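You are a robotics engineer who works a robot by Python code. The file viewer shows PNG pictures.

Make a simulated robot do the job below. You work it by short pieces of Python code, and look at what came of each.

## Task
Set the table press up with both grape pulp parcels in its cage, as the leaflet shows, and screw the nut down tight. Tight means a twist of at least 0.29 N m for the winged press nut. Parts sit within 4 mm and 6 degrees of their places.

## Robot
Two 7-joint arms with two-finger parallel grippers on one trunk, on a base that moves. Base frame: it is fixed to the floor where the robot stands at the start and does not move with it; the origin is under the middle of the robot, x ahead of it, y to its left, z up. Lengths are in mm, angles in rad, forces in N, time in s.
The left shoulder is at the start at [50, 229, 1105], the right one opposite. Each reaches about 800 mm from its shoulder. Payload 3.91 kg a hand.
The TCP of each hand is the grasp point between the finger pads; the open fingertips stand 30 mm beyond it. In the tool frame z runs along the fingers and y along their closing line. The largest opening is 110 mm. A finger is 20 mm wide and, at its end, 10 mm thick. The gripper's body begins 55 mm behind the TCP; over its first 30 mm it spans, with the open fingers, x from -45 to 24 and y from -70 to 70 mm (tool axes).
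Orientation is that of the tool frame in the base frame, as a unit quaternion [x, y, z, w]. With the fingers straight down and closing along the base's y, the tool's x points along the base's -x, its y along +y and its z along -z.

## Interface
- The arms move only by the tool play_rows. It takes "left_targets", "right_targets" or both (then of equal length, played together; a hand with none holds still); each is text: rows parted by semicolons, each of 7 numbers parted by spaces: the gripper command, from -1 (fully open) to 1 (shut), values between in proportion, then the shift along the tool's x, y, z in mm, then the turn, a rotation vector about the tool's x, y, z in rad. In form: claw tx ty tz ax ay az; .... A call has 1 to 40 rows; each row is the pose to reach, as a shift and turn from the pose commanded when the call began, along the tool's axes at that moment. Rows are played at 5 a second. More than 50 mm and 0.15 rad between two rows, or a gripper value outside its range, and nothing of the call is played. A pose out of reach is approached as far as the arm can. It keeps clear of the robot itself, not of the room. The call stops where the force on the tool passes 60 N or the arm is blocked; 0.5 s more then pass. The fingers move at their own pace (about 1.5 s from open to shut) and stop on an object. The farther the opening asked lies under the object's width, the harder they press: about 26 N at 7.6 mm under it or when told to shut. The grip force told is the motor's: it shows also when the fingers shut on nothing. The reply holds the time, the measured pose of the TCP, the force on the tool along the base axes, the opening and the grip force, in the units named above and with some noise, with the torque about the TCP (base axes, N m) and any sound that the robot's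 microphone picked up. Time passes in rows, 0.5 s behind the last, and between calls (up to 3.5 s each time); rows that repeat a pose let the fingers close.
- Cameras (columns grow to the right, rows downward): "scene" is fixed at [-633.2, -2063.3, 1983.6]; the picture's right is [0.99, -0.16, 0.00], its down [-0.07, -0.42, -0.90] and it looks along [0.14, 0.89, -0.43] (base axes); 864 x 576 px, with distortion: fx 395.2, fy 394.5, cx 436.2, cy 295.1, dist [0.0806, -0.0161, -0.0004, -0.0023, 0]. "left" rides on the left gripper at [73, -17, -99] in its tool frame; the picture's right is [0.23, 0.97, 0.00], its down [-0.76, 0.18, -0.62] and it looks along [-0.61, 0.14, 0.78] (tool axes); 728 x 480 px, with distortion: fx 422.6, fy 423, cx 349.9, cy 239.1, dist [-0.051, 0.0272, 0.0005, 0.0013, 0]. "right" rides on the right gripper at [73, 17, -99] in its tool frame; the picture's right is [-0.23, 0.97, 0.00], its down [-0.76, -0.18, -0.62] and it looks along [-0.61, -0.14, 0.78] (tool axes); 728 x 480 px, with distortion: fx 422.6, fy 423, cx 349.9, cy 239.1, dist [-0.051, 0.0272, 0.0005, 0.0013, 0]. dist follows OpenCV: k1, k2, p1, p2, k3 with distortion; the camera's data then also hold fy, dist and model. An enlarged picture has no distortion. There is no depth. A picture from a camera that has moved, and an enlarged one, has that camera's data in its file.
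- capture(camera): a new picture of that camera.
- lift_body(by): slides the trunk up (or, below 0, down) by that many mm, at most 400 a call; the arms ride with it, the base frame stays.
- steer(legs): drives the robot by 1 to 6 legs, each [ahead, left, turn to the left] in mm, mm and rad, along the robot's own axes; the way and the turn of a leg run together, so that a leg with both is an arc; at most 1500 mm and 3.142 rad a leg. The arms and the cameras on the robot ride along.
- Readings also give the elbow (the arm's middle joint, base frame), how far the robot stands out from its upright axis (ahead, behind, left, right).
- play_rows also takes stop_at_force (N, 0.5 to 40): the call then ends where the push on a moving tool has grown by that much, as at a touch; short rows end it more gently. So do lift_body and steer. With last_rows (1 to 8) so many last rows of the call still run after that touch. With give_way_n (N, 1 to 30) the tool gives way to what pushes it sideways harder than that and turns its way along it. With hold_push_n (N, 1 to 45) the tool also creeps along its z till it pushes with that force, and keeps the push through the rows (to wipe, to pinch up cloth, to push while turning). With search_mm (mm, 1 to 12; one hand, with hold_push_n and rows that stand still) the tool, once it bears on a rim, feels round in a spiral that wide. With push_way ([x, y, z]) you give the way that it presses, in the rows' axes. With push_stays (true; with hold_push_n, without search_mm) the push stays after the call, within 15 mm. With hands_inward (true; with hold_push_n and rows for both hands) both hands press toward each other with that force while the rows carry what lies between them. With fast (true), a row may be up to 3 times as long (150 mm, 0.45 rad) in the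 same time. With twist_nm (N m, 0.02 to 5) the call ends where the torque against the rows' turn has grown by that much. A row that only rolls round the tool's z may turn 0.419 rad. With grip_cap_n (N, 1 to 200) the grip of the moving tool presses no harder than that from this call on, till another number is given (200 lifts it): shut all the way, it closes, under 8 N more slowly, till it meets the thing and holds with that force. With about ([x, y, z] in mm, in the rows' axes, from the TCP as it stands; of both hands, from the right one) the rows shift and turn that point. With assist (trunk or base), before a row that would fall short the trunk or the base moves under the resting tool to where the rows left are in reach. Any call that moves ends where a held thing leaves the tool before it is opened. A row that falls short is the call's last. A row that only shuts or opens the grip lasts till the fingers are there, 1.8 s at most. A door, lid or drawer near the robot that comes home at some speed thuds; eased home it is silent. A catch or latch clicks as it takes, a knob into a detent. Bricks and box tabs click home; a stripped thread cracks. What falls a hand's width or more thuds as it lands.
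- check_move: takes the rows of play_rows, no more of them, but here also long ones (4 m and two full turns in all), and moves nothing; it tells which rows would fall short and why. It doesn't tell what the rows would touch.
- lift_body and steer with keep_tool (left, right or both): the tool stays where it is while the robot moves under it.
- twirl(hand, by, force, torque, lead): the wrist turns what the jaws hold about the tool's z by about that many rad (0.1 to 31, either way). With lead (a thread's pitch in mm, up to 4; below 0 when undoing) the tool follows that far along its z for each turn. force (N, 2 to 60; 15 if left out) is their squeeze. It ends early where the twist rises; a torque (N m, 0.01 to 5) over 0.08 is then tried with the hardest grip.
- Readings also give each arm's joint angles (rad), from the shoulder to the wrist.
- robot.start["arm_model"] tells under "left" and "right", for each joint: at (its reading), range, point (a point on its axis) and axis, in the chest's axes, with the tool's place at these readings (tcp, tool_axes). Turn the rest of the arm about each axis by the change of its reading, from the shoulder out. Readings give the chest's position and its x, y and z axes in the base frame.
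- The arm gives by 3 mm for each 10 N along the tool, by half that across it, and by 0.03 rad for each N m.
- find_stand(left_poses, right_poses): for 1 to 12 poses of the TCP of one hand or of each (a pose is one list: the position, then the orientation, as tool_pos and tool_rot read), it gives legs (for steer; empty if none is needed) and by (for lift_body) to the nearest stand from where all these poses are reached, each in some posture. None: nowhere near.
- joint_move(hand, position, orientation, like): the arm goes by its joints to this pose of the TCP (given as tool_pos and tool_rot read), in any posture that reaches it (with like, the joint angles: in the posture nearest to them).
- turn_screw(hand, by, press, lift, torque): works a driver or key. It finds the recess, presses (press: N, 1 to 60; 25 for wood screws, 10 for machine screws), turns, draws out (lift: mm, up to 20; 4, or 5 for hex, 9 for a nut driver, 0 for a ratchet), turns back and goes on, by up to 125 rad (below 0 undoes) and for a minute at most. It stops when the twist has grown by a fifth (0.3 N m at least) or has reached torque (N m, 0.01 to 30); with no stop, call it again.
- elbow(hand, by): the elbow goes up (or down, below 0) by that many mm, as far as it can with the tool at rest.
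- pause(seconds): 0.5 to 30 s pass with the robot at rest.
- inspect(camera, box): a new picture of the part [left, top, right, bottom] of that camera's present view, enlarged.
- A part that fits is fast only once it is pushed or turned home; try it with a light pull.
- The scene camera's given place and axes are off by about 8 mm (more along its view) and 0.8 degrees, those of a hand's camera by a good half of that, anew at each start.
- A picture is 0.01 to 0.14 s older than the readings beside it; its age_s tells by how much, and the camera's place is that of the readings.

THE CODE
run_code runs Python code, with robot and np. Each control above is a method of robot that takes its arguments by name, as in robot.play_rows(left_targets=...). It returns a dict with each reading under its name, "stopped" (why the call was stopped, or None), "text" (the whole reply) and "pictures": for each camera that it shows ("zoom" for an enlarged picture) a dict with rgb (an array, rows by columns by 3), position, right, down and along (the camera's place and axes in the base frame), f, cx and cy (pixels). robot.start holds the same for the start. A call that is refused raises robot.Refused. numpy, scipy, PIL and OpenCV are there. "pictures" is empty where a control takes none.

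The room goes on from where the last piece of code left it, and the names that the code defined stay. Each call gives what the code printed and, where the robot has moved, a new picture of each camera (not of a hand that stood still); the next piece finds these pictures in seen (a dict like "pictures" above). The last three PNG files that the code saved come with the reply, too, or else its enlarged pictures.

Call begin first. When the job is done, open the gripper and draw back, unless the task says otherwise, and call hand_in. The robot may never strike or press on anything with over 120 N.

Request:
begin()

```text
The code runs in /workdir/runs/start0.
t: 0.0
left_tool_pos: [351.0, -18.7, 1177.7]
left_tool_rot: [0.0, 1.0, -0.001, 0.0]
left_ft_force: [0.0, 0.2, -0.3]
left_torque: [0.02, 0.0, -0.02]
left_grip_width: 110.1
left_finger_force: 0.0
left_joint angles: [2.054, 0.159, -1.279, 1.52, -1.079, 1.925, -1.618]
left_elbow: [320.6, 259.6, 1254.0]
right_tool_pos: [325.5, -465.0, 1210.2]
right_tool_rot: [0.001, 1.0, 0.0, 0.0]
right_ft_force: [0.0, 0.7, -0.1]
right_torque: [0.03, 0.01, 0.0]
right_grip_width: 110.0
right_finger_force: 0.1
right_joint angles: [2.086, -0.162, 1.178, 1.532, 1.026, 2.011, 1.543]
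right_elbow: [312.7, -196.5, 1262.7]
trunk travel left (down, up): [-325.0, 178.0]
robot x, y, heading: [1.8, 0.9, 0.002]
stands out: [400.0, 295.0, 321.0, 534.0]
chest position: [0.2, 0.3, 1104.1]
chest axes: [[1.0, 0.0, 0.0], [0.0, 1.0, 0.0], [0.0, 0.0, 1.0]]
at 0 s; pictures: scene, right, left
```

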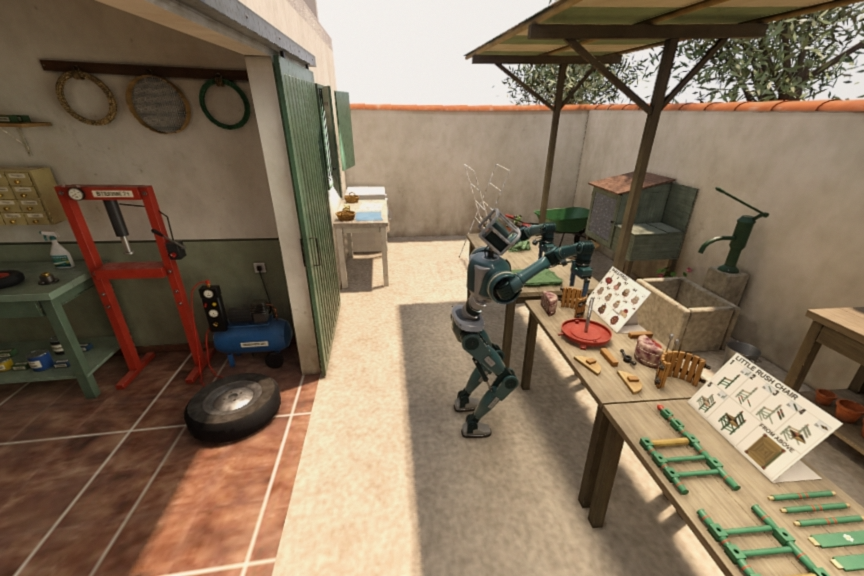

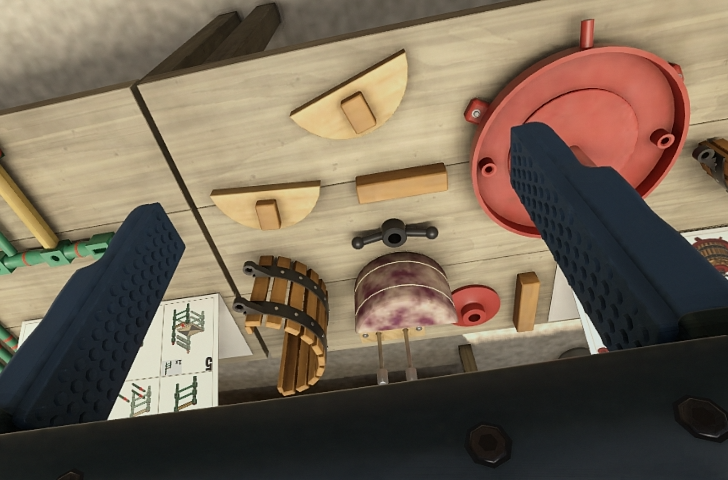

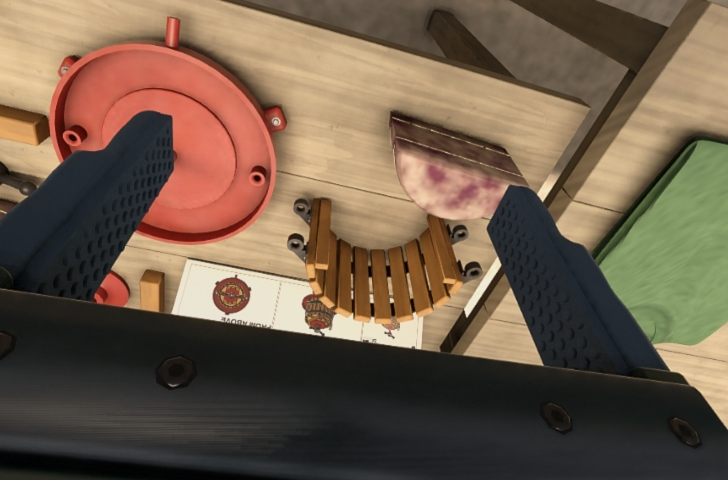

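```python
print(robot.start.keys())
print(robot.start['arm_model'])
r=robot.inspect(camera='scene', box=[570,255,670,340])
print(r['text'])
r=robot.inspect(camera='scene', box=[530,270,720,400])
for k,v in robot.start['pictures'].items():
    print(k,{a:b for a,b in v.items() if a!='rgb'})
```

```text
dict_keys(['stopped', 'text', 't', 'left_tool_pos', 'left_tool_rot', 'left_ft_force', 'left_torque', 'left_grip_width', 'left_finger_force', 'left_joint angles', 'left_elbow', 'right_tool_pos', 'right_tool_rot', 'right_ft_force', 'right_torque', 'right_grip_width', 'right_finger_force', 'right_joint angles', 'right_elbow', 'trunk travel left (down, up)', 'robot x, y, heading', 'stands out', 'chest position', 'chest axes', 'pictures', 'arm_model'])
{'left': {'at': [2.05478, 0.1583, -1.27968, 1.51948, -1.07879, 1.92475, -1.61879], 'range': [[-1.15192, 2.96706], [-0.40143, 2.56563], [-2.56563, 2.56563], [0.03491, 2.51327], [-2.86234, 2.86234], [-2.00713, 2.00713], [-3.00197, 3.00197]], 'point': [[50.0, 164.6, 0.0], [50.0, 229.0, 0.0], [131.3, 243.7, 42.7], [321.0, 258.9, 149.0], [342.7, 173.1, 191.2], [351.9, -17.9, 262.0], [351.9, -18.0, 207.0]], 'axis': [[0.0, -1.0, 0.0], [-0.4654, 0.0, 0.8851], [-0.874, -0.1576, -0.4596], [0.4858, -0.2834, -0.8268], [-0.045, 0.9366, -0.3474], [0.9989, 0.0477, -0.0007], [0.0006, 0.001, 1.0]], 'slides': [False, False, False, False, False, False, False], 'tcp': [351.8, -18.1, 72.0], 'tool_axes': [[-1.0, 0.0002, 0.0006], [0.0002, 1.0, -0.001], [-0.0006, -0.001, -1.0]]}, 'right': {'at': [2.08497, -0.16301, 1.17775, 1.5324, 1.02556, 2.00992, 1.54287], 'range': [[-1.15192, 2.96706], [-0.40143, 2.56563], [-2.56563, 2.56563], [0.03491, 2.51327], [-2.86234, 2.86234], [-2.00713, 2.00713], [-3.00197, 3.00197]], 'point': [[50.0, -164.6, 0.0], [50.0, -229.0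, 0.0], [129.9, -213.9, 45.1], [315.2, -196.9, 158.6], [330.0, -279.8, 208.8], [324.9, -464.4, 295.6], [324.9, -464.4, 240.6]], 'axis': [[0.0, -1.0, 0.0], [0.4918, 0.0, -0.8707], [0.8592, 0.1623, 0.4853], [0.5084, -0.378, -0.7737], [-0.0249, -0.9046, 0.4256], [0.9996, -0.0275, 0.0], [0.0, -0.0004, -1.0]], 'slides': [False, False, False, False, False, False, False], 'tcp': [324.9, -464.4, 105.6], 'tool_axes': [[-1.0, -0.0003, 0.0], [-0.0003, 1.0, -0.0004], [0.0, -0.0004, -1.0]]}}
6.82 times; it has an f, cx and cy of its own
scene {'position': array([ -633.2, -2063.3,  1983.6]), 'right': array([ 0.9874, -0.1583,  0.    ]), 'down': array([-0.0676, -0.422 , -0.9041]), 'along': array([ 0.1431,  0.8927, -0.4274]), 'f': 395.2, 'cx': 436.2, 'cy': 295.1, 'fy': 394.5, 'dist': array([ 0.0806, -0.0161, -0.0004, -0.0023,  0.    ]), 'model': 'radial', 'age_s': 0.071}
right {'position': array([ 253.1, -446.1, 1308.2]), 'right': array([ 0.2276,  0.9737, -0.0016]), 'down': array([ 0.7616, -0.177 ,  0.6234]), 'along': array([ 0.6068, -0.1431, -0.7818]), 'f': 422.6, 'cx': 349.9, 'cy': 239.1, 'fy': 423.0, 'dist': array([-0.051 ,  0.0272,  0.0005,  0.0013,  0.    ]), 'model': 'radial', 'age_s': 0.031}
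left {'position': array([ 279.4,  -34.8, 1275.8]), 'right': array([-0.2279,  0.9737, -0.0015]), 'down': array([0.7618, 0.1793, 0.6226]), 'along': array([ 0.6064,  0.1407, -0.7826]), 'f': 422.6, 'cx': 349.9, 'cy': 239.1, 'fy': 423.0, 'dist': array([-0.051 ,  0.0272,  0.0005,  0.0013,  0.    ]), 'model': 'radial', 'age_s': 0.031}
at 0 s; pictures: 002_zoom.png, 003_zoom.png
```

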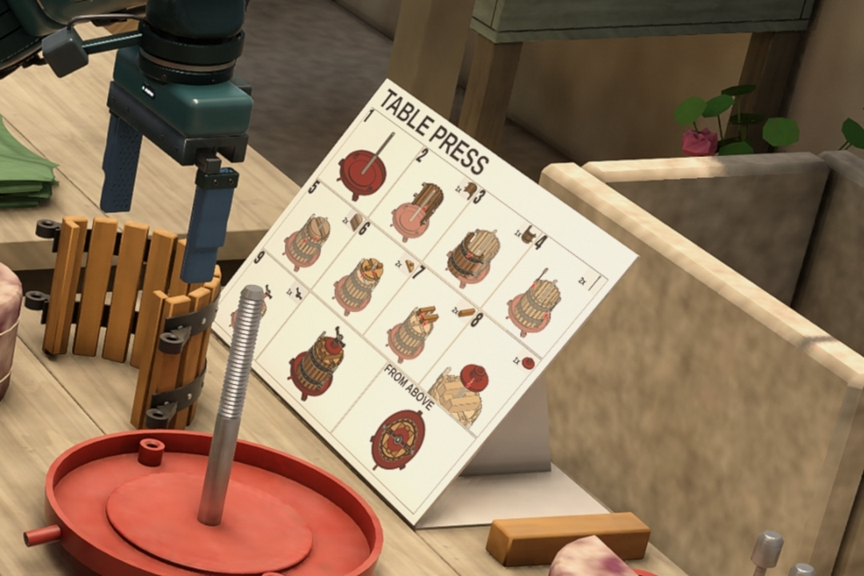

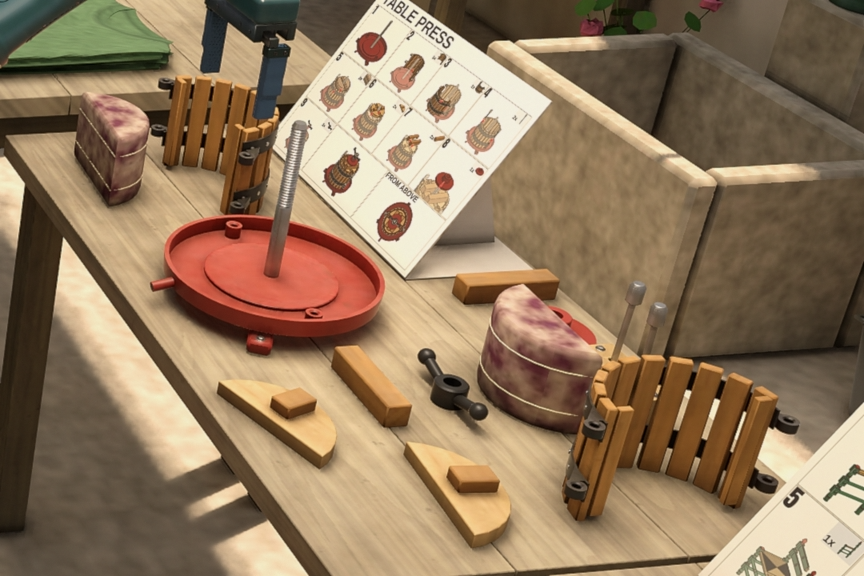

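```python
import cv2, numpy as np
from PIL import Image
from scipy.spatial.transform import Rotation as Rot
np.set_printoptions(precision=2, suppress=True, linewidth=150)
def Kof(p):
    return np.array([[p['f'],0,p['cx']],[0,p.get('fy',p['f']),p['cy']],[0,0,1.]])
def Dof(p):
    d=p.get('dist',None)
    return np.zeros(5) if d is None else np.array(d,float)
def Rcam(p):
    R=np.array([p['right'],p['down'],p['along']],float).T
    u,s,vt=np.linalg.svd(R); return u@vt
def ray(p,uv):
    n=cv2.undistortPointsIter(np.array([[uv]],float),Kof(p),Dof(p),None,None,(cv2.TERM_CRITERIA_COUNT|cv2.TERM_CRITERIA_EPS,50,1e-9))[0,0]
    d=Rcam(p)@np.array([n[0],n[1],1]); return np.array(p['position'],float), d/np.linalg.norm(d)
def onz(p,uv,z):
    o,d=ray(p,uv); return o+d*(z-o[2])/d[2]
def proj(p,X):
    X=np.atleast_2d(np.array(X,float))
    c=(X-np.array(p['position']))@Rcam(p)
    uv,_=cv2.projectPoints(c,np.zeros(3),np.zeros(3),Kof(p),Dof(p))
    return uv[:,0,:]
def tri(obs):
    A=np.zeros((3,3));b=np.zeros(3);rs=[]
    for p,uv in obs:
        o,d=ray(p,uv);M=np.eye(3)-np.outer(d,d);A+=M;b+=M@o;rs.append((o,M))
    X=np.linalg.solve(A,b)
    return X,[round(float(np.linalg.norm(M@(X-o))),1) for o,M in rs]
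S0=robot.start['pictures']
L,R_,Sc=S0['left'],S0['right'],S0['scene']
print('spout tip',tri([(L,(173,20)),(R_,(587,22))]))
print('boss L',tri([(L,(257,177)),(R_,(666,139))]))
print('boss R',tri([(L,(72,138)),(R_,(488,169))]))
print('foot',tri([(L,(63,70)),(R_,(476,114))]))
print(r['pictures']['zoom'].keys())
Z=r['pictures']['zoom']
print('boss L',tri([(L,(257,177)),(R_,(666,139)),(Z,(233,225))]))
print('boss R',tri([(L,(72,138)),(R_,(488,169)),(Z,(313,312))]))
print('nut',tri([(R_,(394,238)),(Z,(451,383))]))
print('leaflet corner',tri([(L,(186,259)),(Z,(406,277))]))
```

```text
spout tip (array([ 415.74, -202.19,  773.64]), [0.1, 0.1])
boss L (array([582.43, -90.76, 790.85]), [0.8, 0.8])
boss R (array([ 577.96, -325.33,  789.34]), [0.2, 0.2])
foot (array([ 501.64, -333.54,  769.18]), [0.8, 0.8])
dict_keys(['position', 'right', 'down', 'along', 'f', 'cx', 'cy', 'age_s', 'rgb'])
boss L (array([569.86, -90.46, 799.93]), [5.2, 9.9, 13.4])
boss R (array([ 563.25, -319.94,  800.94]), [7.4, 10.6, 14.4])
nut (array([ 654.67, -471.22,  789.71]), [11.3, 11.3])
leaflet corner (array([ 768.31, -190.93,  761.58]), [8.0, 8.0])
at 0 s; pictures: none, as the robot has not moved
```

```python
ST=dict(robot.start)
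GR={'left':-1.0,'right':-1.0}
LOG=[]
def upd(r):
    for k,v in r.items():
        if k not in('pictures',): ST[k]=v
    return r
def pose(h):
    return np.array(ST[h+'_tool_pos'],float), Rot.from_quat(ST[h+'_tool_rot'])
def Rdown(yaw=0.0,pitch=0.0,roll=0.0):
    # yaw about base z (deg); pitch>0: fingers lean forward (+x before yaw)
    return Rot.from_euler('z',yaw,degrees=True)*Rot.from_euler('y',-pitch,degrees=True)*Rot.from_euler('x',roll,degrees=True)*Rot.from_quat([0,1,0,0])
def g_of(w): return float(np.clip(1-2*w/110.,-1,1))
def mkrows(h,wps,grip=None,step=35.,astep=0.11,hold=0,p0R0=None):
    p0,R0=pose(h) if p0R0 is None else p0R0
    g=GR[h] if grip is None else grip
    rows=[];pc,Rc=p0,R0
    for p,R in wps:
        p=np.array(p,float); R=Rc if R is None else R
        rv=(Rc.inv()*R).as_rotvec()
        n=max(1,int(np.ceil(np.linalg.norm(p-pc)/step)),int(np.ceil(np.linalg.norm(rv)/astep)))
        for i in range(1,n+1):
            pi=pc+(p-pc)*i/n; Ri=Rc*Rot.from_rotvec(rv*i/n)
            rows.append([g,*R0.inv().apply(pi-p0),*(R0.inv()*Ri).as_rotvec()])
        pc,Rc=p,R
    rows+= [rows[-1]]*hold
    return rows
def txt(rows): return '; '.join(' '.join('%.4f'%v for v in r) for r in rows)
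def brief(h,r=None):
    p,R=pose(h); z=R.apply([0,0,1]); y=R.apply([0,1,0])
    print(h,'pos',np.round(p,1),'z',np.round(z,3).tolist(),'yaw %.1f'%np.degrees(np.arctan2(-y[0],y[1])),'F',ST[h+'_ft_force'],'T',ST[h+'_torque'],'w',ST[h+'_grip_width'],'gf',ST[h+'_finger_force'],'stop:',ST.get('stopped'))
    if r is not None:
        ex=[l for l in r['text'].split('\n') if not any(l.startswith(s) for s in('t:','left_','right_','trunk travel','robot x','stands out','chest'))]
        if ex: print('   ',' | '.join(ex))
def go(h,p,R=None,grip=None,step=35.,astep=0.11,hold=0,via=(),quiet=False,**kw):
    if grip is not None: GR[h]=grip
    rows=mkrows(h,list(via)+[(p,R)],step=step,astep=astep,hold=hold)
    assert len(rows)<=40,len(rows)
    r=upd(robot.play_rows(**{h+'_targets':txt(rows)},**kw))
    if not quiet: brief(h,r)
    return r
def chk(h,p,R=None,via=()):
    rows=mkrows(h,list(via)+[(p,R)],step=80,astep=0.3)
    r=robot.check_move(**{h+'_targets':txt(rows)}); print(r['text']); return r
def cap(c): return robot.capture(camera=c)['pictures'][c]
def zoom(c,box): return robot.inspect(camera=c,box=[int(b) for b in box])['pictures']['zoom']
def save(name,rgb,rot=0):
    im=Image.fromarray(np.ascontiguousarray(rgb).astype(np.uint8))
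    if rot: im=im.rotate(rot,expand=True)
    im.save(name)
chk('left',[520,-40,1130],Rdown(0,35))
```

```text
every row is in reach
at 0 s; pictures: scene
```

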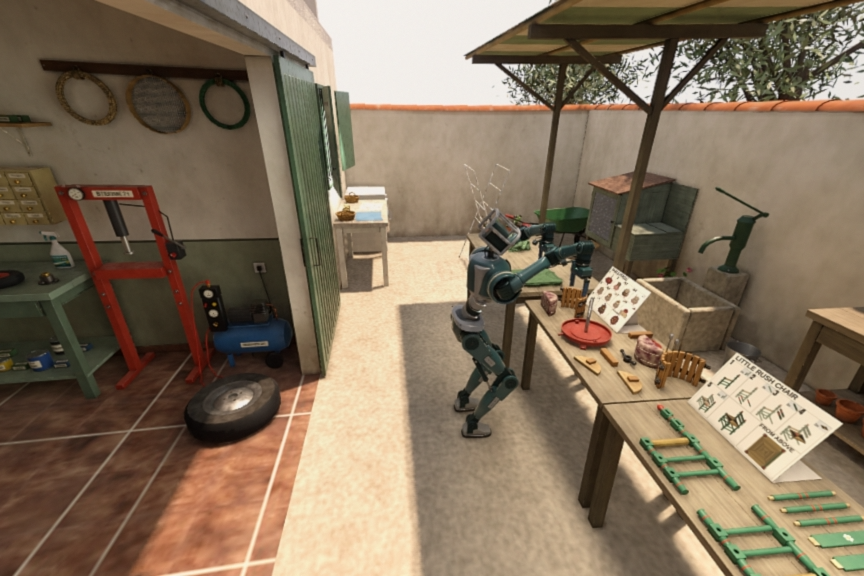

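```python
go('left',[560,-40,1110],Rdown(0,30))
```

```text
left pos [ 559.8  -39.  1109.3] z [0.499, 0.001, -0.867] yaw -0.1 F [0.6, -0.8, 0.0] T [0.01, 0.0, 0.02] w 110.1 gf 0.0 stop: None
    left joints allow a turn about the tool's z of: [0.873, -4.887]
at 2 s; pictures: scene, left
```

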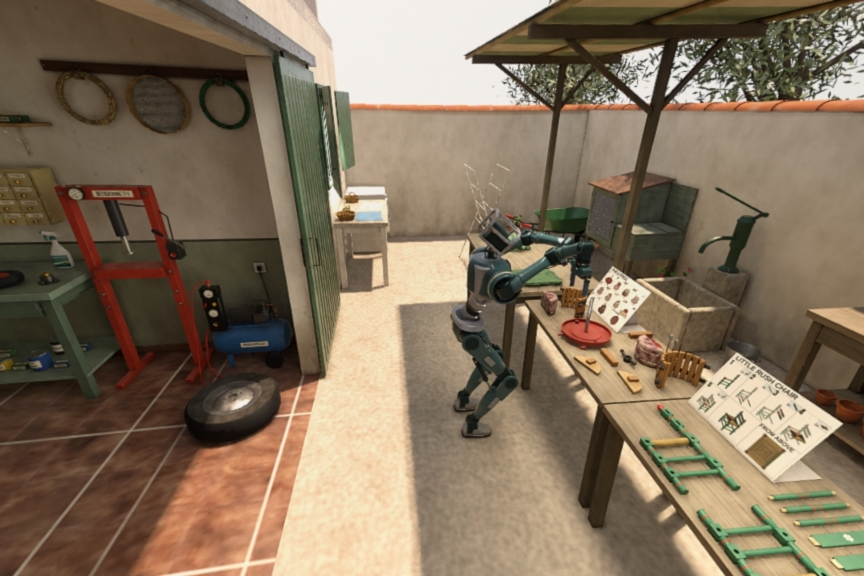

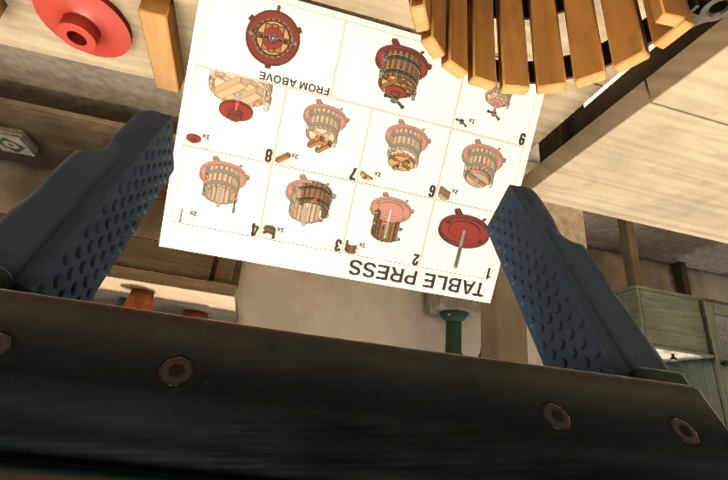

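```python
P1=seen['left']
a=zoom('left',[340,150,520,290]); save('a.png',a['rgb'],180)
a=zoom('left',[165,130,355,265]); save('b.png',a['rgb'],180)
a=zoom('left',[350,80,530,210]); save('c.png',a['rgb'],180)
```

```text
at 2 s; pictures: a.png, b.png, c.png
```

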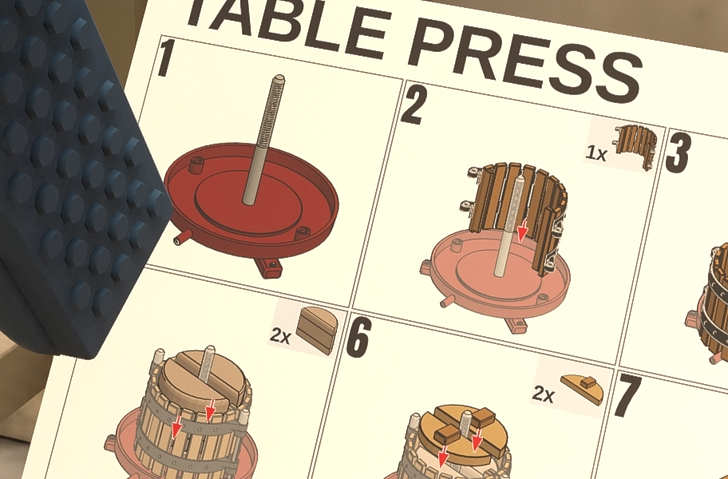

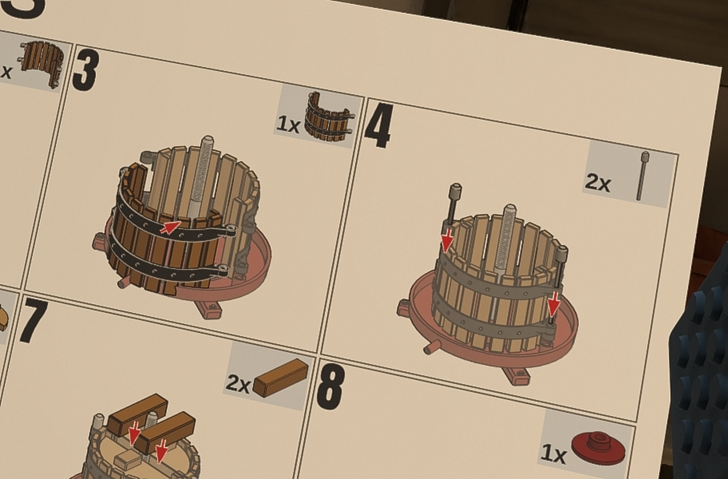

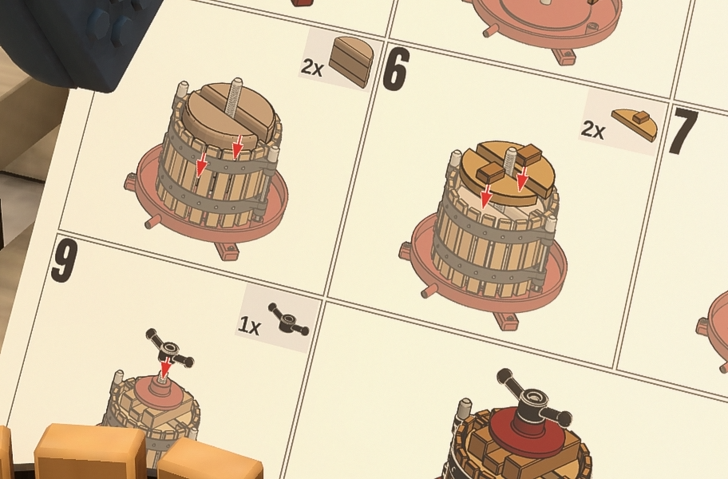

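```python
a=zoom('left',[180,60,360,180]); save('a.png',a['rgb'],180)
a=zoom('left',[215,0,335,80]); save('b.png',a['rgb'],180)
a=zoom('left',[340,30,470,120]); save('c.png',a['rgb'],180)
```

```text
at 2 s; pictures: a.png, b.png, c.png
```

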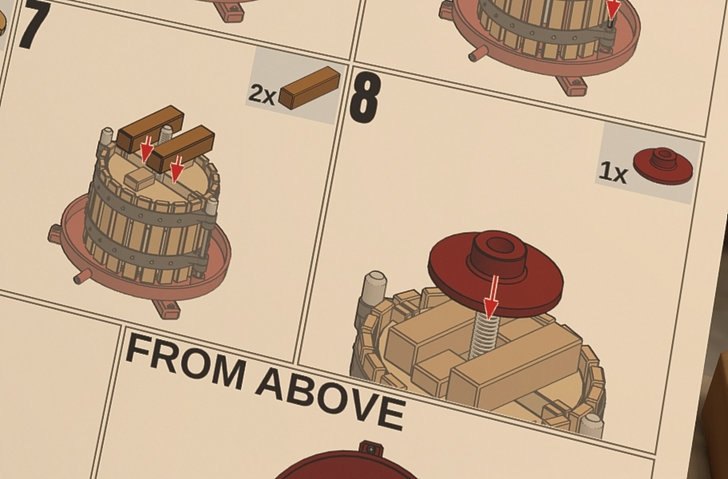

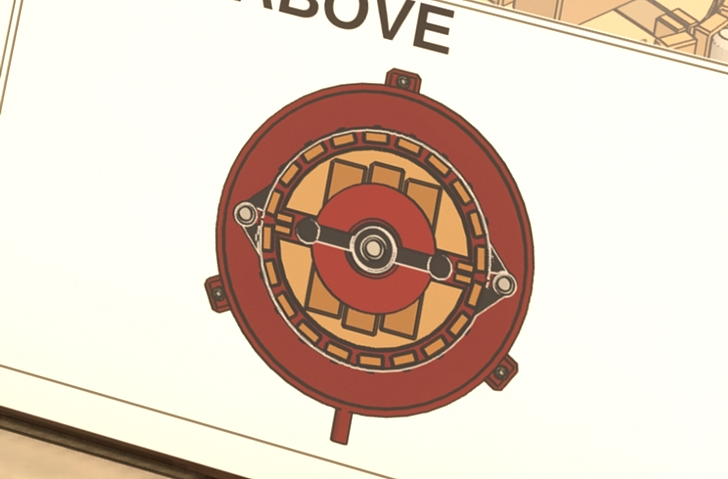

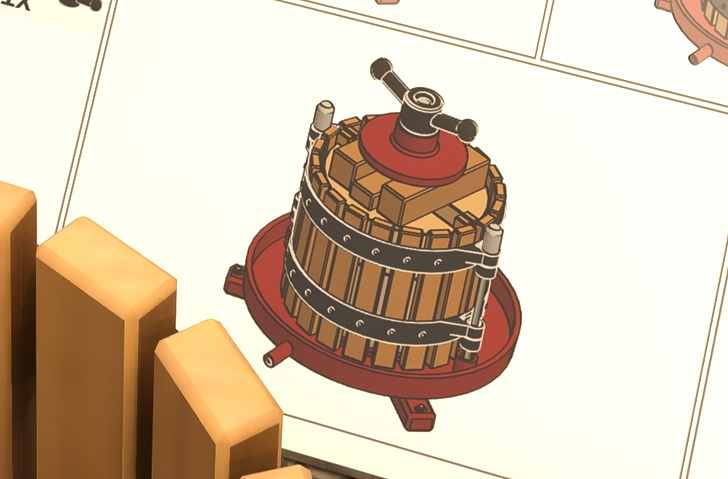

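```python
a=zoom('left',[335,183,435,258]); save('a.png',a['rgb'],180)
a=zoom('left',[255,168,360,243]); save('b.png',a['rgb'],180)
a=zoom('left',[175,148,280,223]); save('c.png',a['rgb'],180)
```

```text
at 2 s; pictures: a.png, b.png, c.png
```

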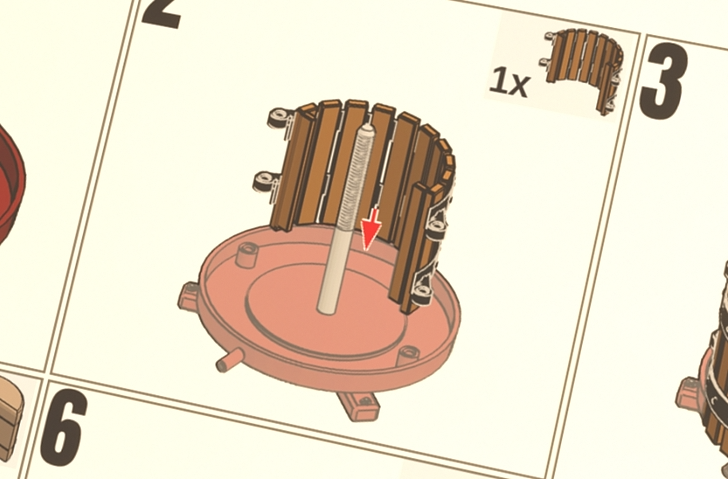

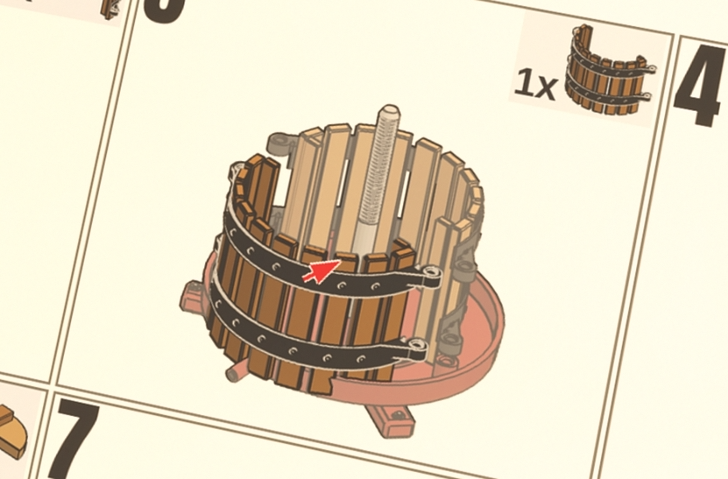

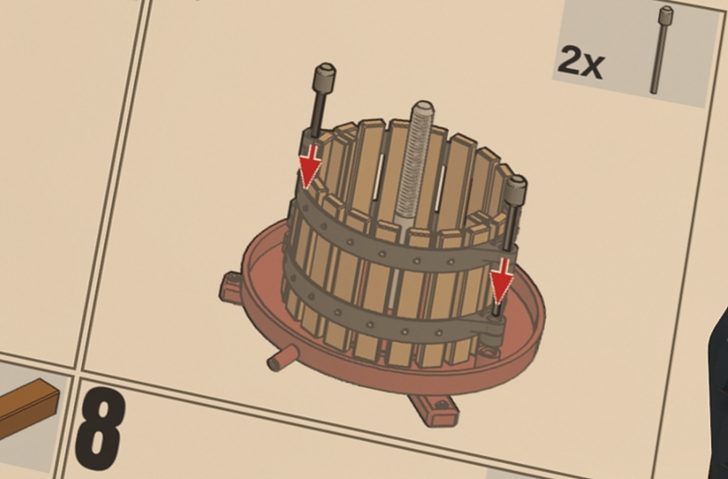

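```python
for i in range(5):
    r=robot.capture(camera='left'); p=r['pictures']['left']
    print(p['position'],p['along'].tolist(), [k for k in r.keys()][:6] if i==0 else '')
for i in range(5):
    r=upd(robot.pause(seconds=0.5)); print(r['left_tool_pos'],r['left_tool_rot'],r['right_tool_pos'],r['right_tool_rot'],r['chest position'])
print(r['text'])
```

```text
[ 446.9  -56.8 1158.8] [0.9159, 0.1423, -0.3753] ['stopped', 'text', 'taken', 'pictures']
[ 446.9  -56.8 1158.8] [0.9159, 0.1423, -0.3753] 
[ 446.9  -56.8 1158.8] [0.9159, 0.1423, -0.3753] 
[ 446.9  -56.8 1158.8] [0.9159, 0.1423, -0.3753] 
[ 446.9  -56.8 1158.8] [0.9159, 0.1423, -0.3753] 
[559.8, -38.9, 1109.3] [0.0, 0.966, 0.0, 0.258] [325.5, -465.0, 1210.3] [0.001, 1.0, 0.0, 0.0] [0.2, 0.3, 1103.6]
[559.8, -38.9, 1109.2] [0.0, 0.966, 0.0, 0.258] [325.5, -465.0, 1210.2] [0.001, 1.0, 0.0, 0.0] [0.2, 0.3, 1103.6]
[559.8, -38.9, 1109.3] [0.0, 0.966, 0.0, 0.258] [325.5, -465.0, 1210.2] [0.001, 1.0, 0.0, 0.0] [0.2, 0.3, 1103.6]
[559.8, -38.9, 1109.3] [0.0, 0.966, 0.0, 0.258] [325.5, -465.0, 1210.2] [0.001, 1.0, 0.0, 0.0] [0.2, 0.3, 1103.6]
[559.7, -38.9, 1109.3] [0.0, 0.966, 0.0, 0.258] [325.5, -465.0, 1210.2] [0.001, 1.0, 0.0, 0.0] [0.2, 0.3, 1103.6]
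t: 4.5
left_tool_pos: [559.7, -38.9, 1109.3]
left_tool_rot: [0.0, 0.966, 0.0, 0.258]
left_ft_force: [-0.8, 0.2, -0.2]
left_mean force: [0.2, 0.18, 0.09]
left_torque: [0.0, -0.01, 0.03]
left_grip_width: 110.1
left_finger_force: 0.0
left_joint angles: [2.011, 0.058, -1.649, 1.22, -1.62, 1.464, -1.974]
left_elbow: [334.5, 226.7, 1234.0]
right_tool_pos: [325.5, -465.0, 1210.2]
right_tool_rot: [0.001, 1.0, 0.0, 0.0]
right_ft_force: [-0.3, 0.4, 0.1]
right_mean force: [0.13, -0.02, -0.25]
right_torque: [-0.02, -0.01, -0.01]
right_grip_width: 110.0
right_finger_force: 0.0
right_joint angles: [2.086, -0.162, 1.178, 1.531, 1.025, 2.011, 1.543]
right_elbow: [315.1, -199.4, 1264.4]
trunk travel left (down, up): [-325.0, 178.0]
robot x, y, heading: [1.8, 0.9, 0.002]
stands out: [584.0, 295.0, 295.0, 534.0]
chest position: [0.2, 0.3, 1103.6]
chest axes: [[1.0, 0.0, 0.0], [0.0, 1.0, 0.0], [0.0, 0.0, 1.0]]
at 4 s; pictures: scene
```

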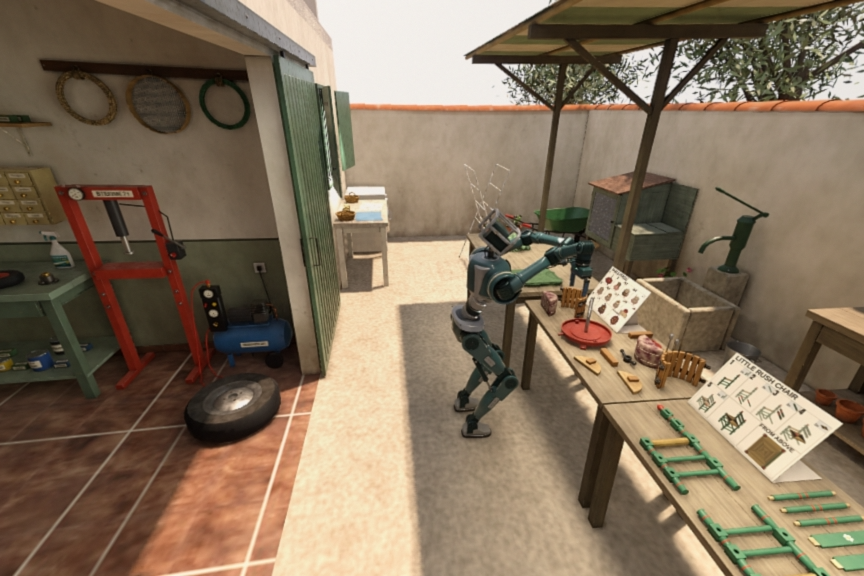

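```python
import pickle
PICS=[]
def snap(h,tag=''):
    p=cap(h); p=dict(p); p['hand']=h; p['tool']=(np.array(ST[h+'_tool_pos']),np.array(ST[h+'_tool_rot'])); p['tag']=tag; p['q']=ST[h+'_joint angles']
    PICS.append(p); return len(PICS)-1
def sheet(ids,name='sheet.png',cols=2,sc=1.0):
    ims=[]
    for i in ids:
        im=np.ascontiguousarray(PICS[i]['rgb']).astype(np.uint8).copy()
        cv2.putText(im,str(i),(10,470),cv2.FONT_HERSHEY_SIMPLEX,1,(255,255,0),2)
        if sc!=1: im=cv2.resize(im,None,fx=sc,fy=sc,interpolation=cv2.INTER_AREA)
        ims.append(im)
    while len(ims)%cols: ims.append(np.zeros_like(ims[0]))
    save(name,np.vstack([np.hstack(ims[i:i+cols]) for i in range(0,len(ims),cols)]))
ids=[]
for p,R in [([560,40,1090],Rdown(0,-15)),([620,100,1060],Rdown(-15,-25)),([480,120,1050],Rdown(-30,0)),([560,-120,1110],Rdown(-20,-20))]:
    go('left',p,R,hold=2); ids.append(snap('left'))
sheet(ids)
```

```text
left pos [ 560.1   34.6 1090.9] z [-0.219, 0.004, -0.976] yaw -0.1 F [0.7, -0.1, 0.7] T [0.04, 0.01, 0.03] w 110.1 gf 0.0 stop: None
    left hand out of reach, approached as far as the arm can: row 8 (row 8: joint 6 at its end (1 is at the shoulder); short by 4.0 mm and 0.035 rad) | left joints allow a turn about the tool's z of: [0.349, -5.76]
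left pos [ 562.2   36.9 1090.9] z [-0.223, 0.002, -0.975] yaw -0.1 F [0.0, 0.3, 0.0] T [0.0, -0.01, 0.0] w 110.1 gf 0.1 stop: None
    left hand out of reach, approached as far as the arm can: row 1 (row 1: joint 6 at its end (1 is at the shoulder); short by 22.0 mm and 0.087 rad) | left joints allow a turn about the tool's z of: [0.349, -5.76]
left pos [ 479.8  119.7 1050.1] z [-0.002, -0.001, -1.0] yaw -30.1 F [0.9, -0.2, -0.3] T [-0.01, -0.02, -0.01] w 110.1 gf 0.0 stop: None
    left joints allow a turn about the tool's z of: [0.349, -5.934]
left pos [ 530.7  -30.7 1088.1] z [-0.2, 0.081, -0.976] yaw -24.0 F [0.5, 0.2, -0.5] T [0.02, 0.01, 0.05] w 110.1 gf 0.1 stop: None
    left hand out of reach, approached as far as the arm can: row 6 (row 6: joint 2, 6, 7 at its end (1 is at the shoulder); short by 33.0 mm and 0.052 rad) | left joints allow a turn about the tool's z of: [0.0, -5.934]
at 11 s; pictures: scene, left, sheet.png
```

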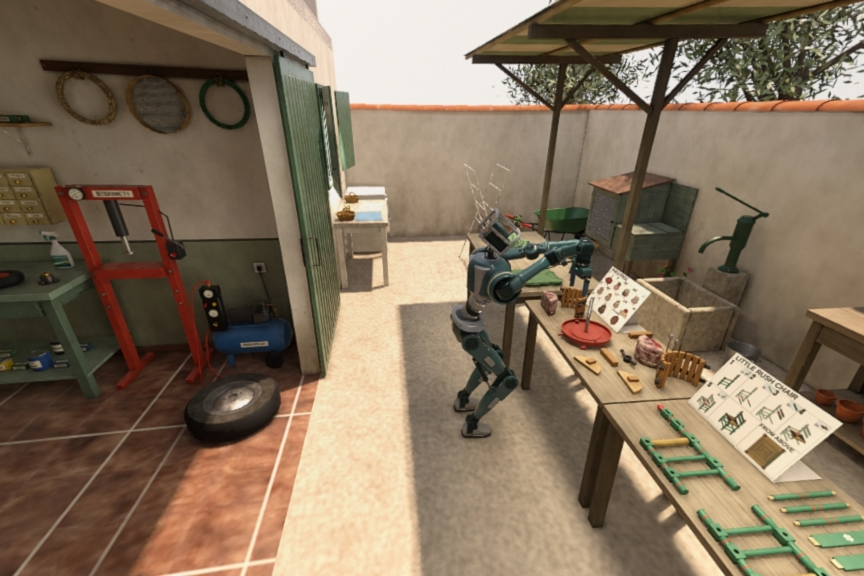

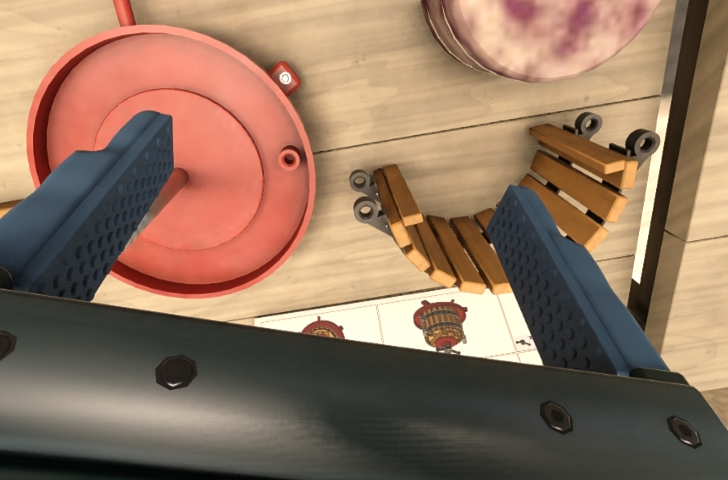

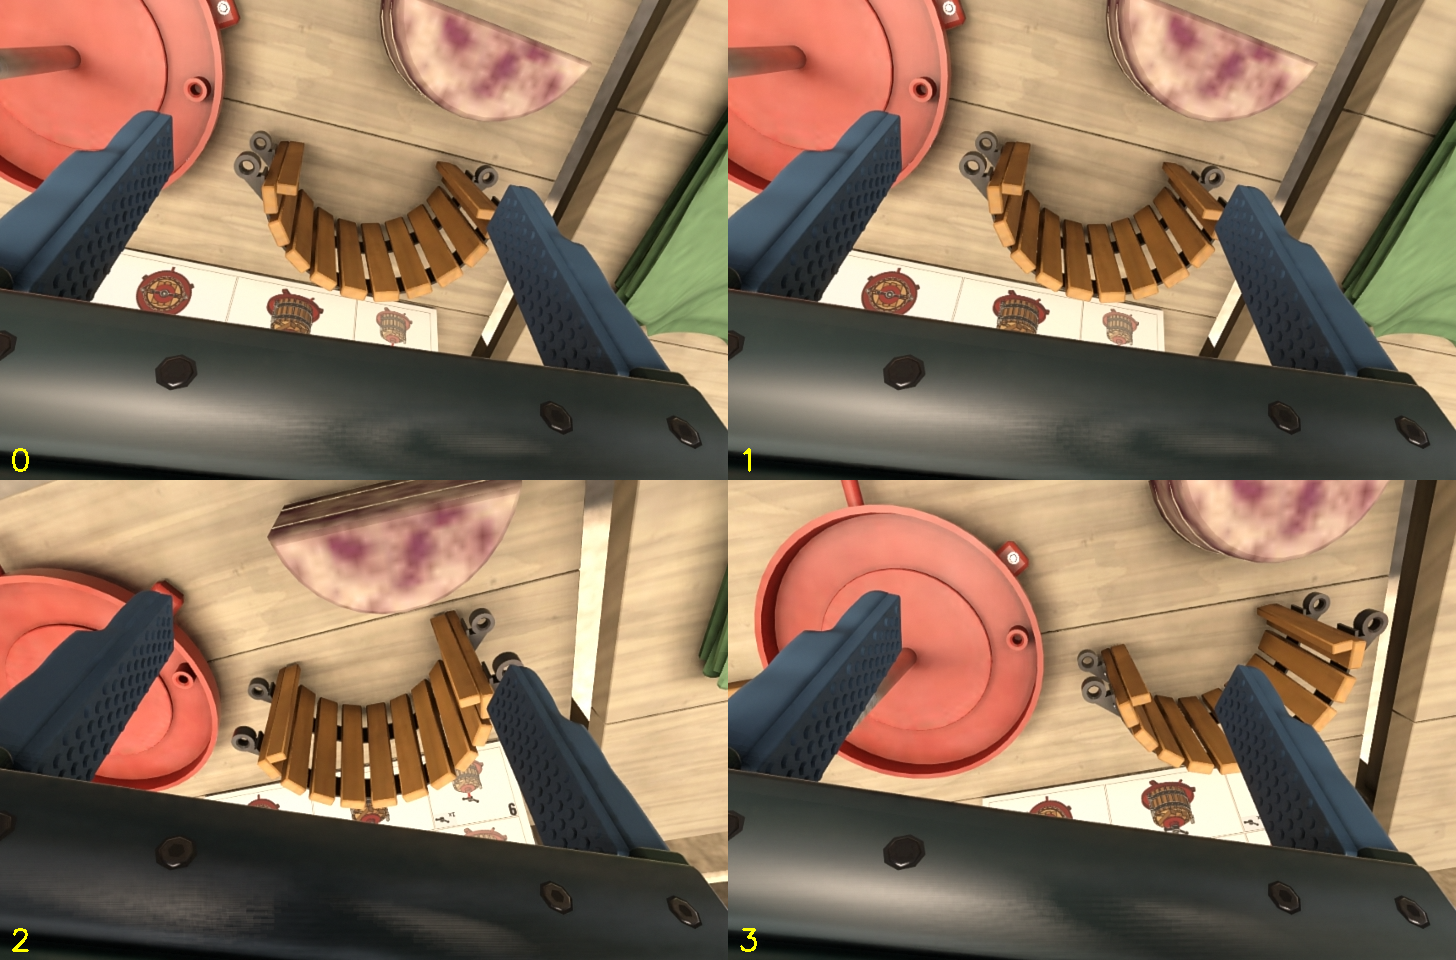

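```python
go('left',[450,100,1080],Rdown(0,0))
r=upd(robot.lift_body(by=120)); brief('left',r); brief('right'); print(ST['chest position'])
ids=[]
for p,R in [([430,-470,1130],Rdown(0,0)),([560,-480,1090],Rdown(-15,0)),([540,-620,1060],Rdown(-10,0)),([450,-330,1120],Rdown(20,-10))]:
    go('right',p,R,hold=2); ids.append(snap('right'))
sheet(ids)
```

```text
left pos [ 447.9   99.2 1081.3] z [0.004, -0.004, -1.0] yaw 0.3 F [-0.1, -0.1, -0.5] T [0.01, 0.0, 0.02] w 110.1 gf 0.1 stop: None
    left joints allow a turn about the tool's z of: [0.873, -5.411]
left pos [ 448.6   99.8 1201.1] z [0.004, -0.004, -1.0] yaw 0.3 F [-0.1, -0.1, -0.4] T [-0.02, 0.02, -0.02] w 110.1 gf 0.1 stop: None
right pos [ 325.5 -464.4 1330.7] z [0.0, 0.0, -1.0] yaw -0.1 F [0.0, 0.2, -0.6] T [-0.01, 0.03, -0.01] w 110.0 gf 0.1 stop: None
[0.6, 0.4, 1222.3]
right pos [ 430.  -471.  1127.8] z [0.0, 0.0, -1.0] yaw -0.1 F [-0.4, 0.2, -0.9] T [0.03, -0.05, -0.03] w 110.0 gf 0.2 stop: None
    right joints allow a turn about the tool's z of: [1.222, -5.411]
right pos [ 558.7 -478.5 1094.4] z [0.002, -0.002, -1.0] yaw -14.9 F [0.2, -0.7, 0.2] T [0.02, 0.01, -0.02] w 110.0 gf 0.1 stop: None
    right joints allow a turn about the tool's z of: [0.349, -5.585]
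right pos [ 541.7 -590.6 1066.3] z [-0.004, -0.002, -1.0] yaw -10.9 F [0.0, 0.4, 1.0] T [-0.01, 0.03, 0.03] w 110.0 gf 0.1 stop: None
    right hand out of reach, approached as far as the arm can: row 5 (row 5: joint 4 at its end (1 is at the shoulder); short by 30.0 mm and 0.017 rad) | right joints allow a turn about the tool's z of: [0.349, -5.585]
right pos [ 446.6 -331.  1117.8] z [-0.162, -0.059, -0.985] yaw 19.9 F [0.3, -0.4, 0.6] T [-0.02, 0.01, 0.01] w 110.0 gf 0.1 stop: None
    right joints allow a turn about the tool's z of: [0.0, -5.061]
at 24 s; pictures: scene, right, left, sheet.png
```

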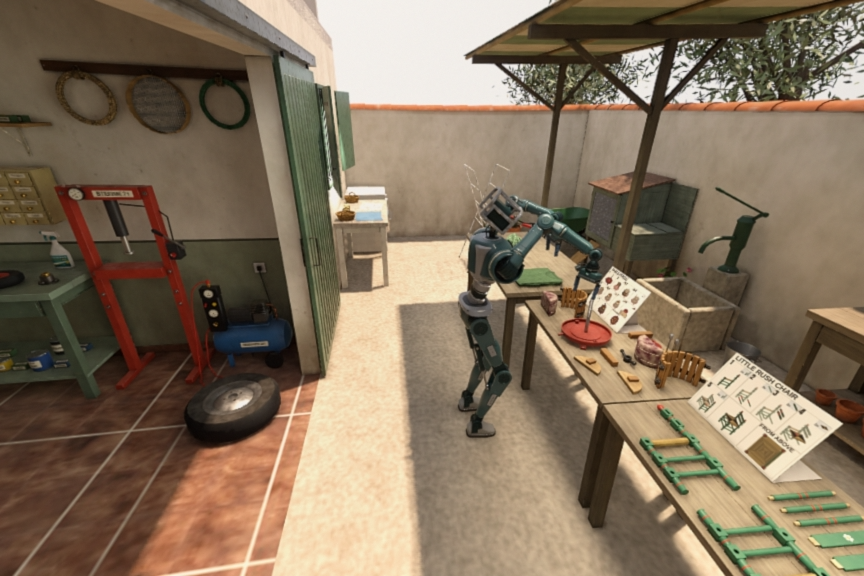

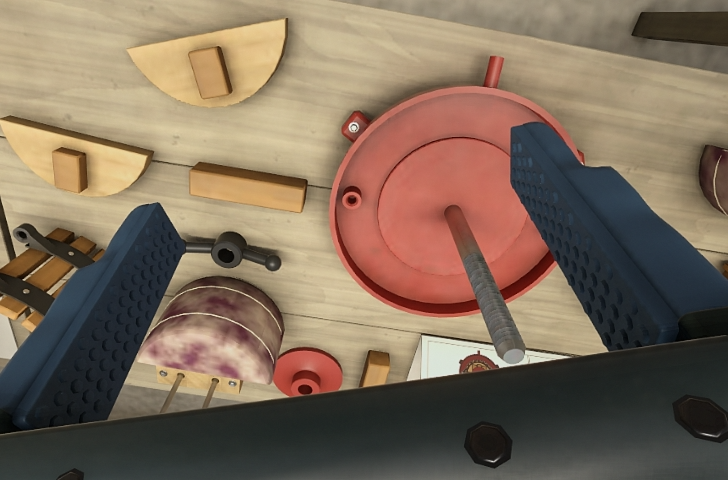

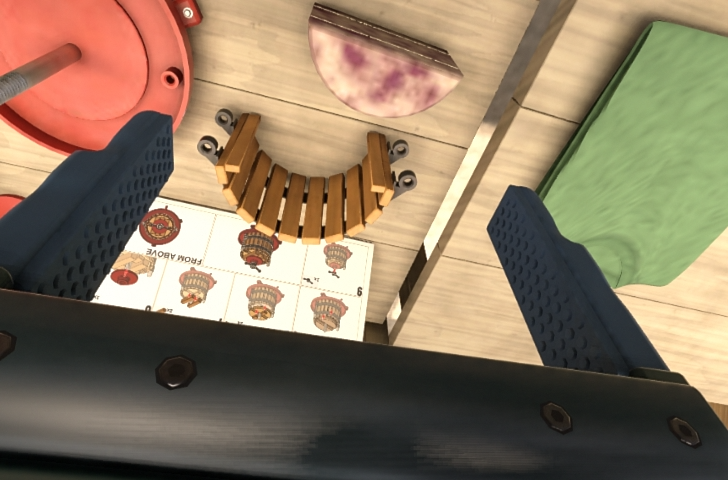

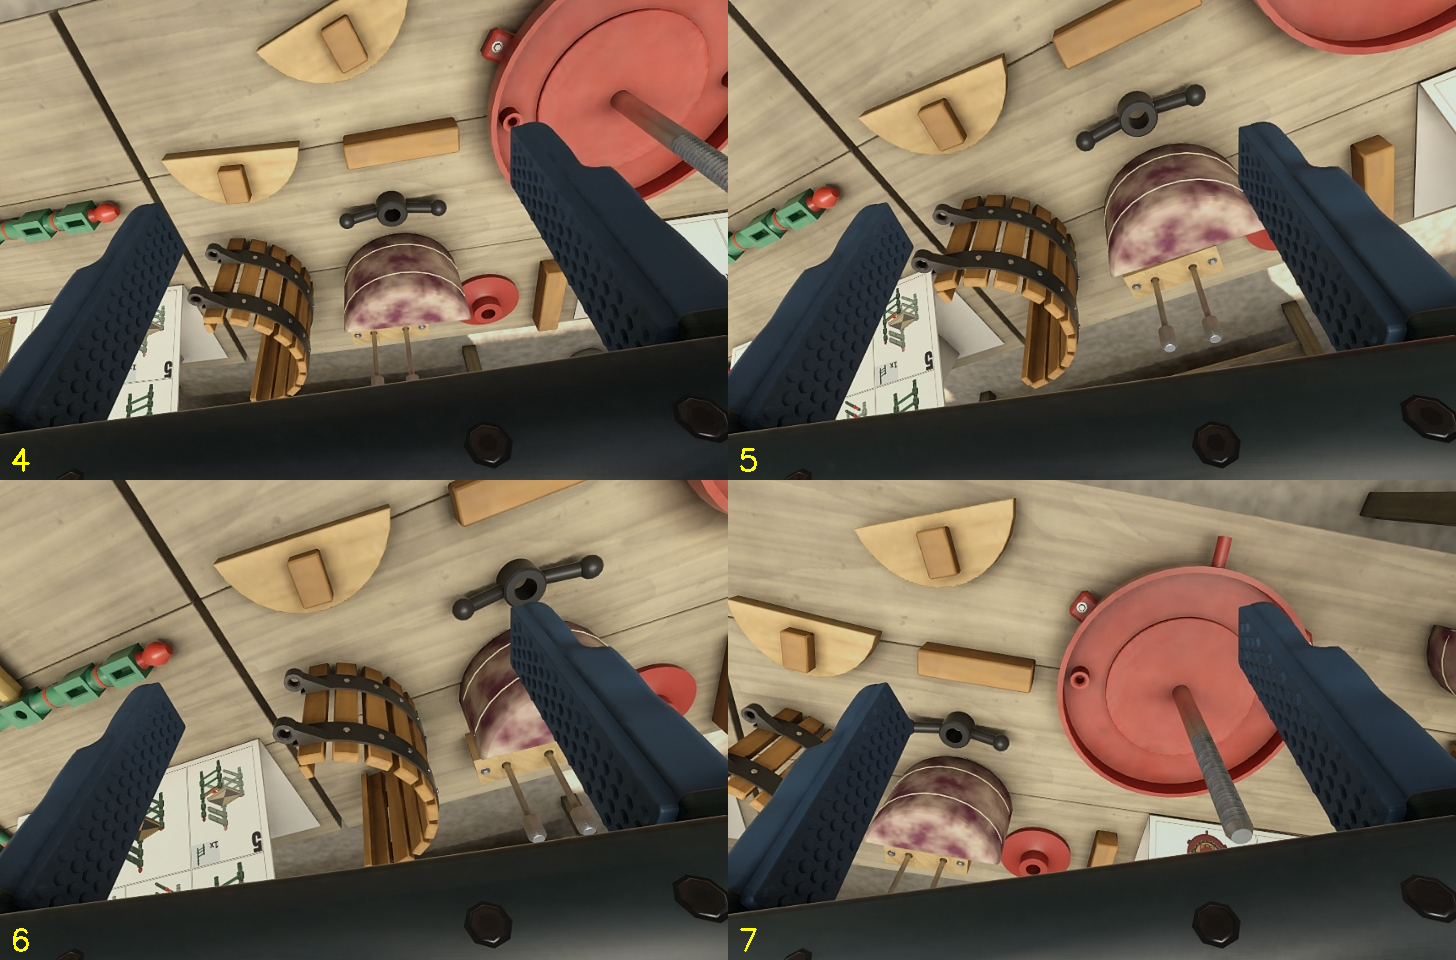

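```python
P=PICS
print('pin1 top',tri([(P[5],(1170-728,347)),(P[6],(540,836-480))]))
print('pin2 top',tri([(P[5],(1216-728,338)),(P[6],(590,829-480))]))
print('spindle foot',tri([(P[4],(620,100)),(P[7],(1181-728,692-480))]))
print('nut',tri([(P[4],(393,214)),(P[5],(1138-728,118)),(P[6],(525,588-480)),(P[7],(957-728,733-480))]))
print('cap',tri([(P[4],(487,313)),(P[7],(1033-728,870-480))]))
print('foot screw',tri([(P[4],(497,46)),(P[7],(1082-728,607-480))]))
print('boss R',tri([(P[4],(512,121)),(P[7],(1080-728,679-480))]))
print('lug top',tri([(P[4],(196,300)),(P[5],(922-728,263)),(P[6],(286,735-480))]))
print('lug bot',tri([(P[4],(213,253)),(P[5],(942-728,215)),(P[6],(294,683-480))]))
print('L lugs', tri([(P[0],(247,165)),(P[2],(243,742-480)),(P[3],(1093-728,689-480))]),tri([(P[0],(260,142)),(P[2],(258,689-480)),(P[3],(1087-728,660-480))]))
print('L lugs', tri([(P[0],(487,177)),(P[2],(482,622-480)),(P[3],(1317-728,604-480))]))
print('boss L',tri([(P[0],(197,89)),(P[2],(184,678-480)),(P[3],(1018-728,638-480))]))
o,d=ray(P[7],(1242-728,836-480)); t=(580-o[0])/d[0]; print('spindle top',o+t*d)
print('edge',onz(S0['right'],(136,83),755),onz(S0['left'],(588,104),755))
q=Rdown(0).as_quat().tolist()
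print(robot.find_stand(right_poses=[[860,-480,930]+q,[580,-208,1080]+q,[480,-480,780]+q])['text'])
```

```text
pin1 top (array([ 867.79, -531.09,  910.9 ]), [1.3, 1.3])
pin2 top (array([ 881.23, -483.34,  907.89]), [0.9, 0.9])
spindle foot (array([ 584.29, -204.89,  777.44]), [2.5, 2.5])
nut (array([ 675.57, -470.02,  779.05]), [1.4, 2.2, 1.9, 5.0])
cap (array([ 913.2 , -356.1 ,  771.39]), [5.1, 5.1])
foot screw (array([ 504.05, -331.74,  762.79]), [3.5, 3.5])
boss R (array([ 579.13, -323.74,  787.5 ]), [3.4, 3.4])
lug top (array([ 660.95, -704.77,  892.33]), [1.8, 1.7, 0.7])
lug bot (array([ 663.59, -709.03,  806.02]), [1.1, 1.2, 1.1])
L lugs (array([621.15, -25.48, 863.78]), [1.6, 0.3, 1.3]) (array([622.56, -26.6 , 778.12]), [1.8, 1.2, 2.0])
L lugs (array([607.02, 208.09, 790.46]), [1.4, 1.3, 1.9])
boss L (array([582.65, -89.87, 786.8 ]), [1.6, 1.3, 1.8])
spindle top [ 580.   -207.32 1017.08]
edge [ 363.69 -761.52  755.  ] [400.25 303.03 755.  ]
legs: [[225.0, -75.0, 0.0], [0.0, 0.0, 0.262]]
by: -200.0
at 24 s; pictures: scene
```

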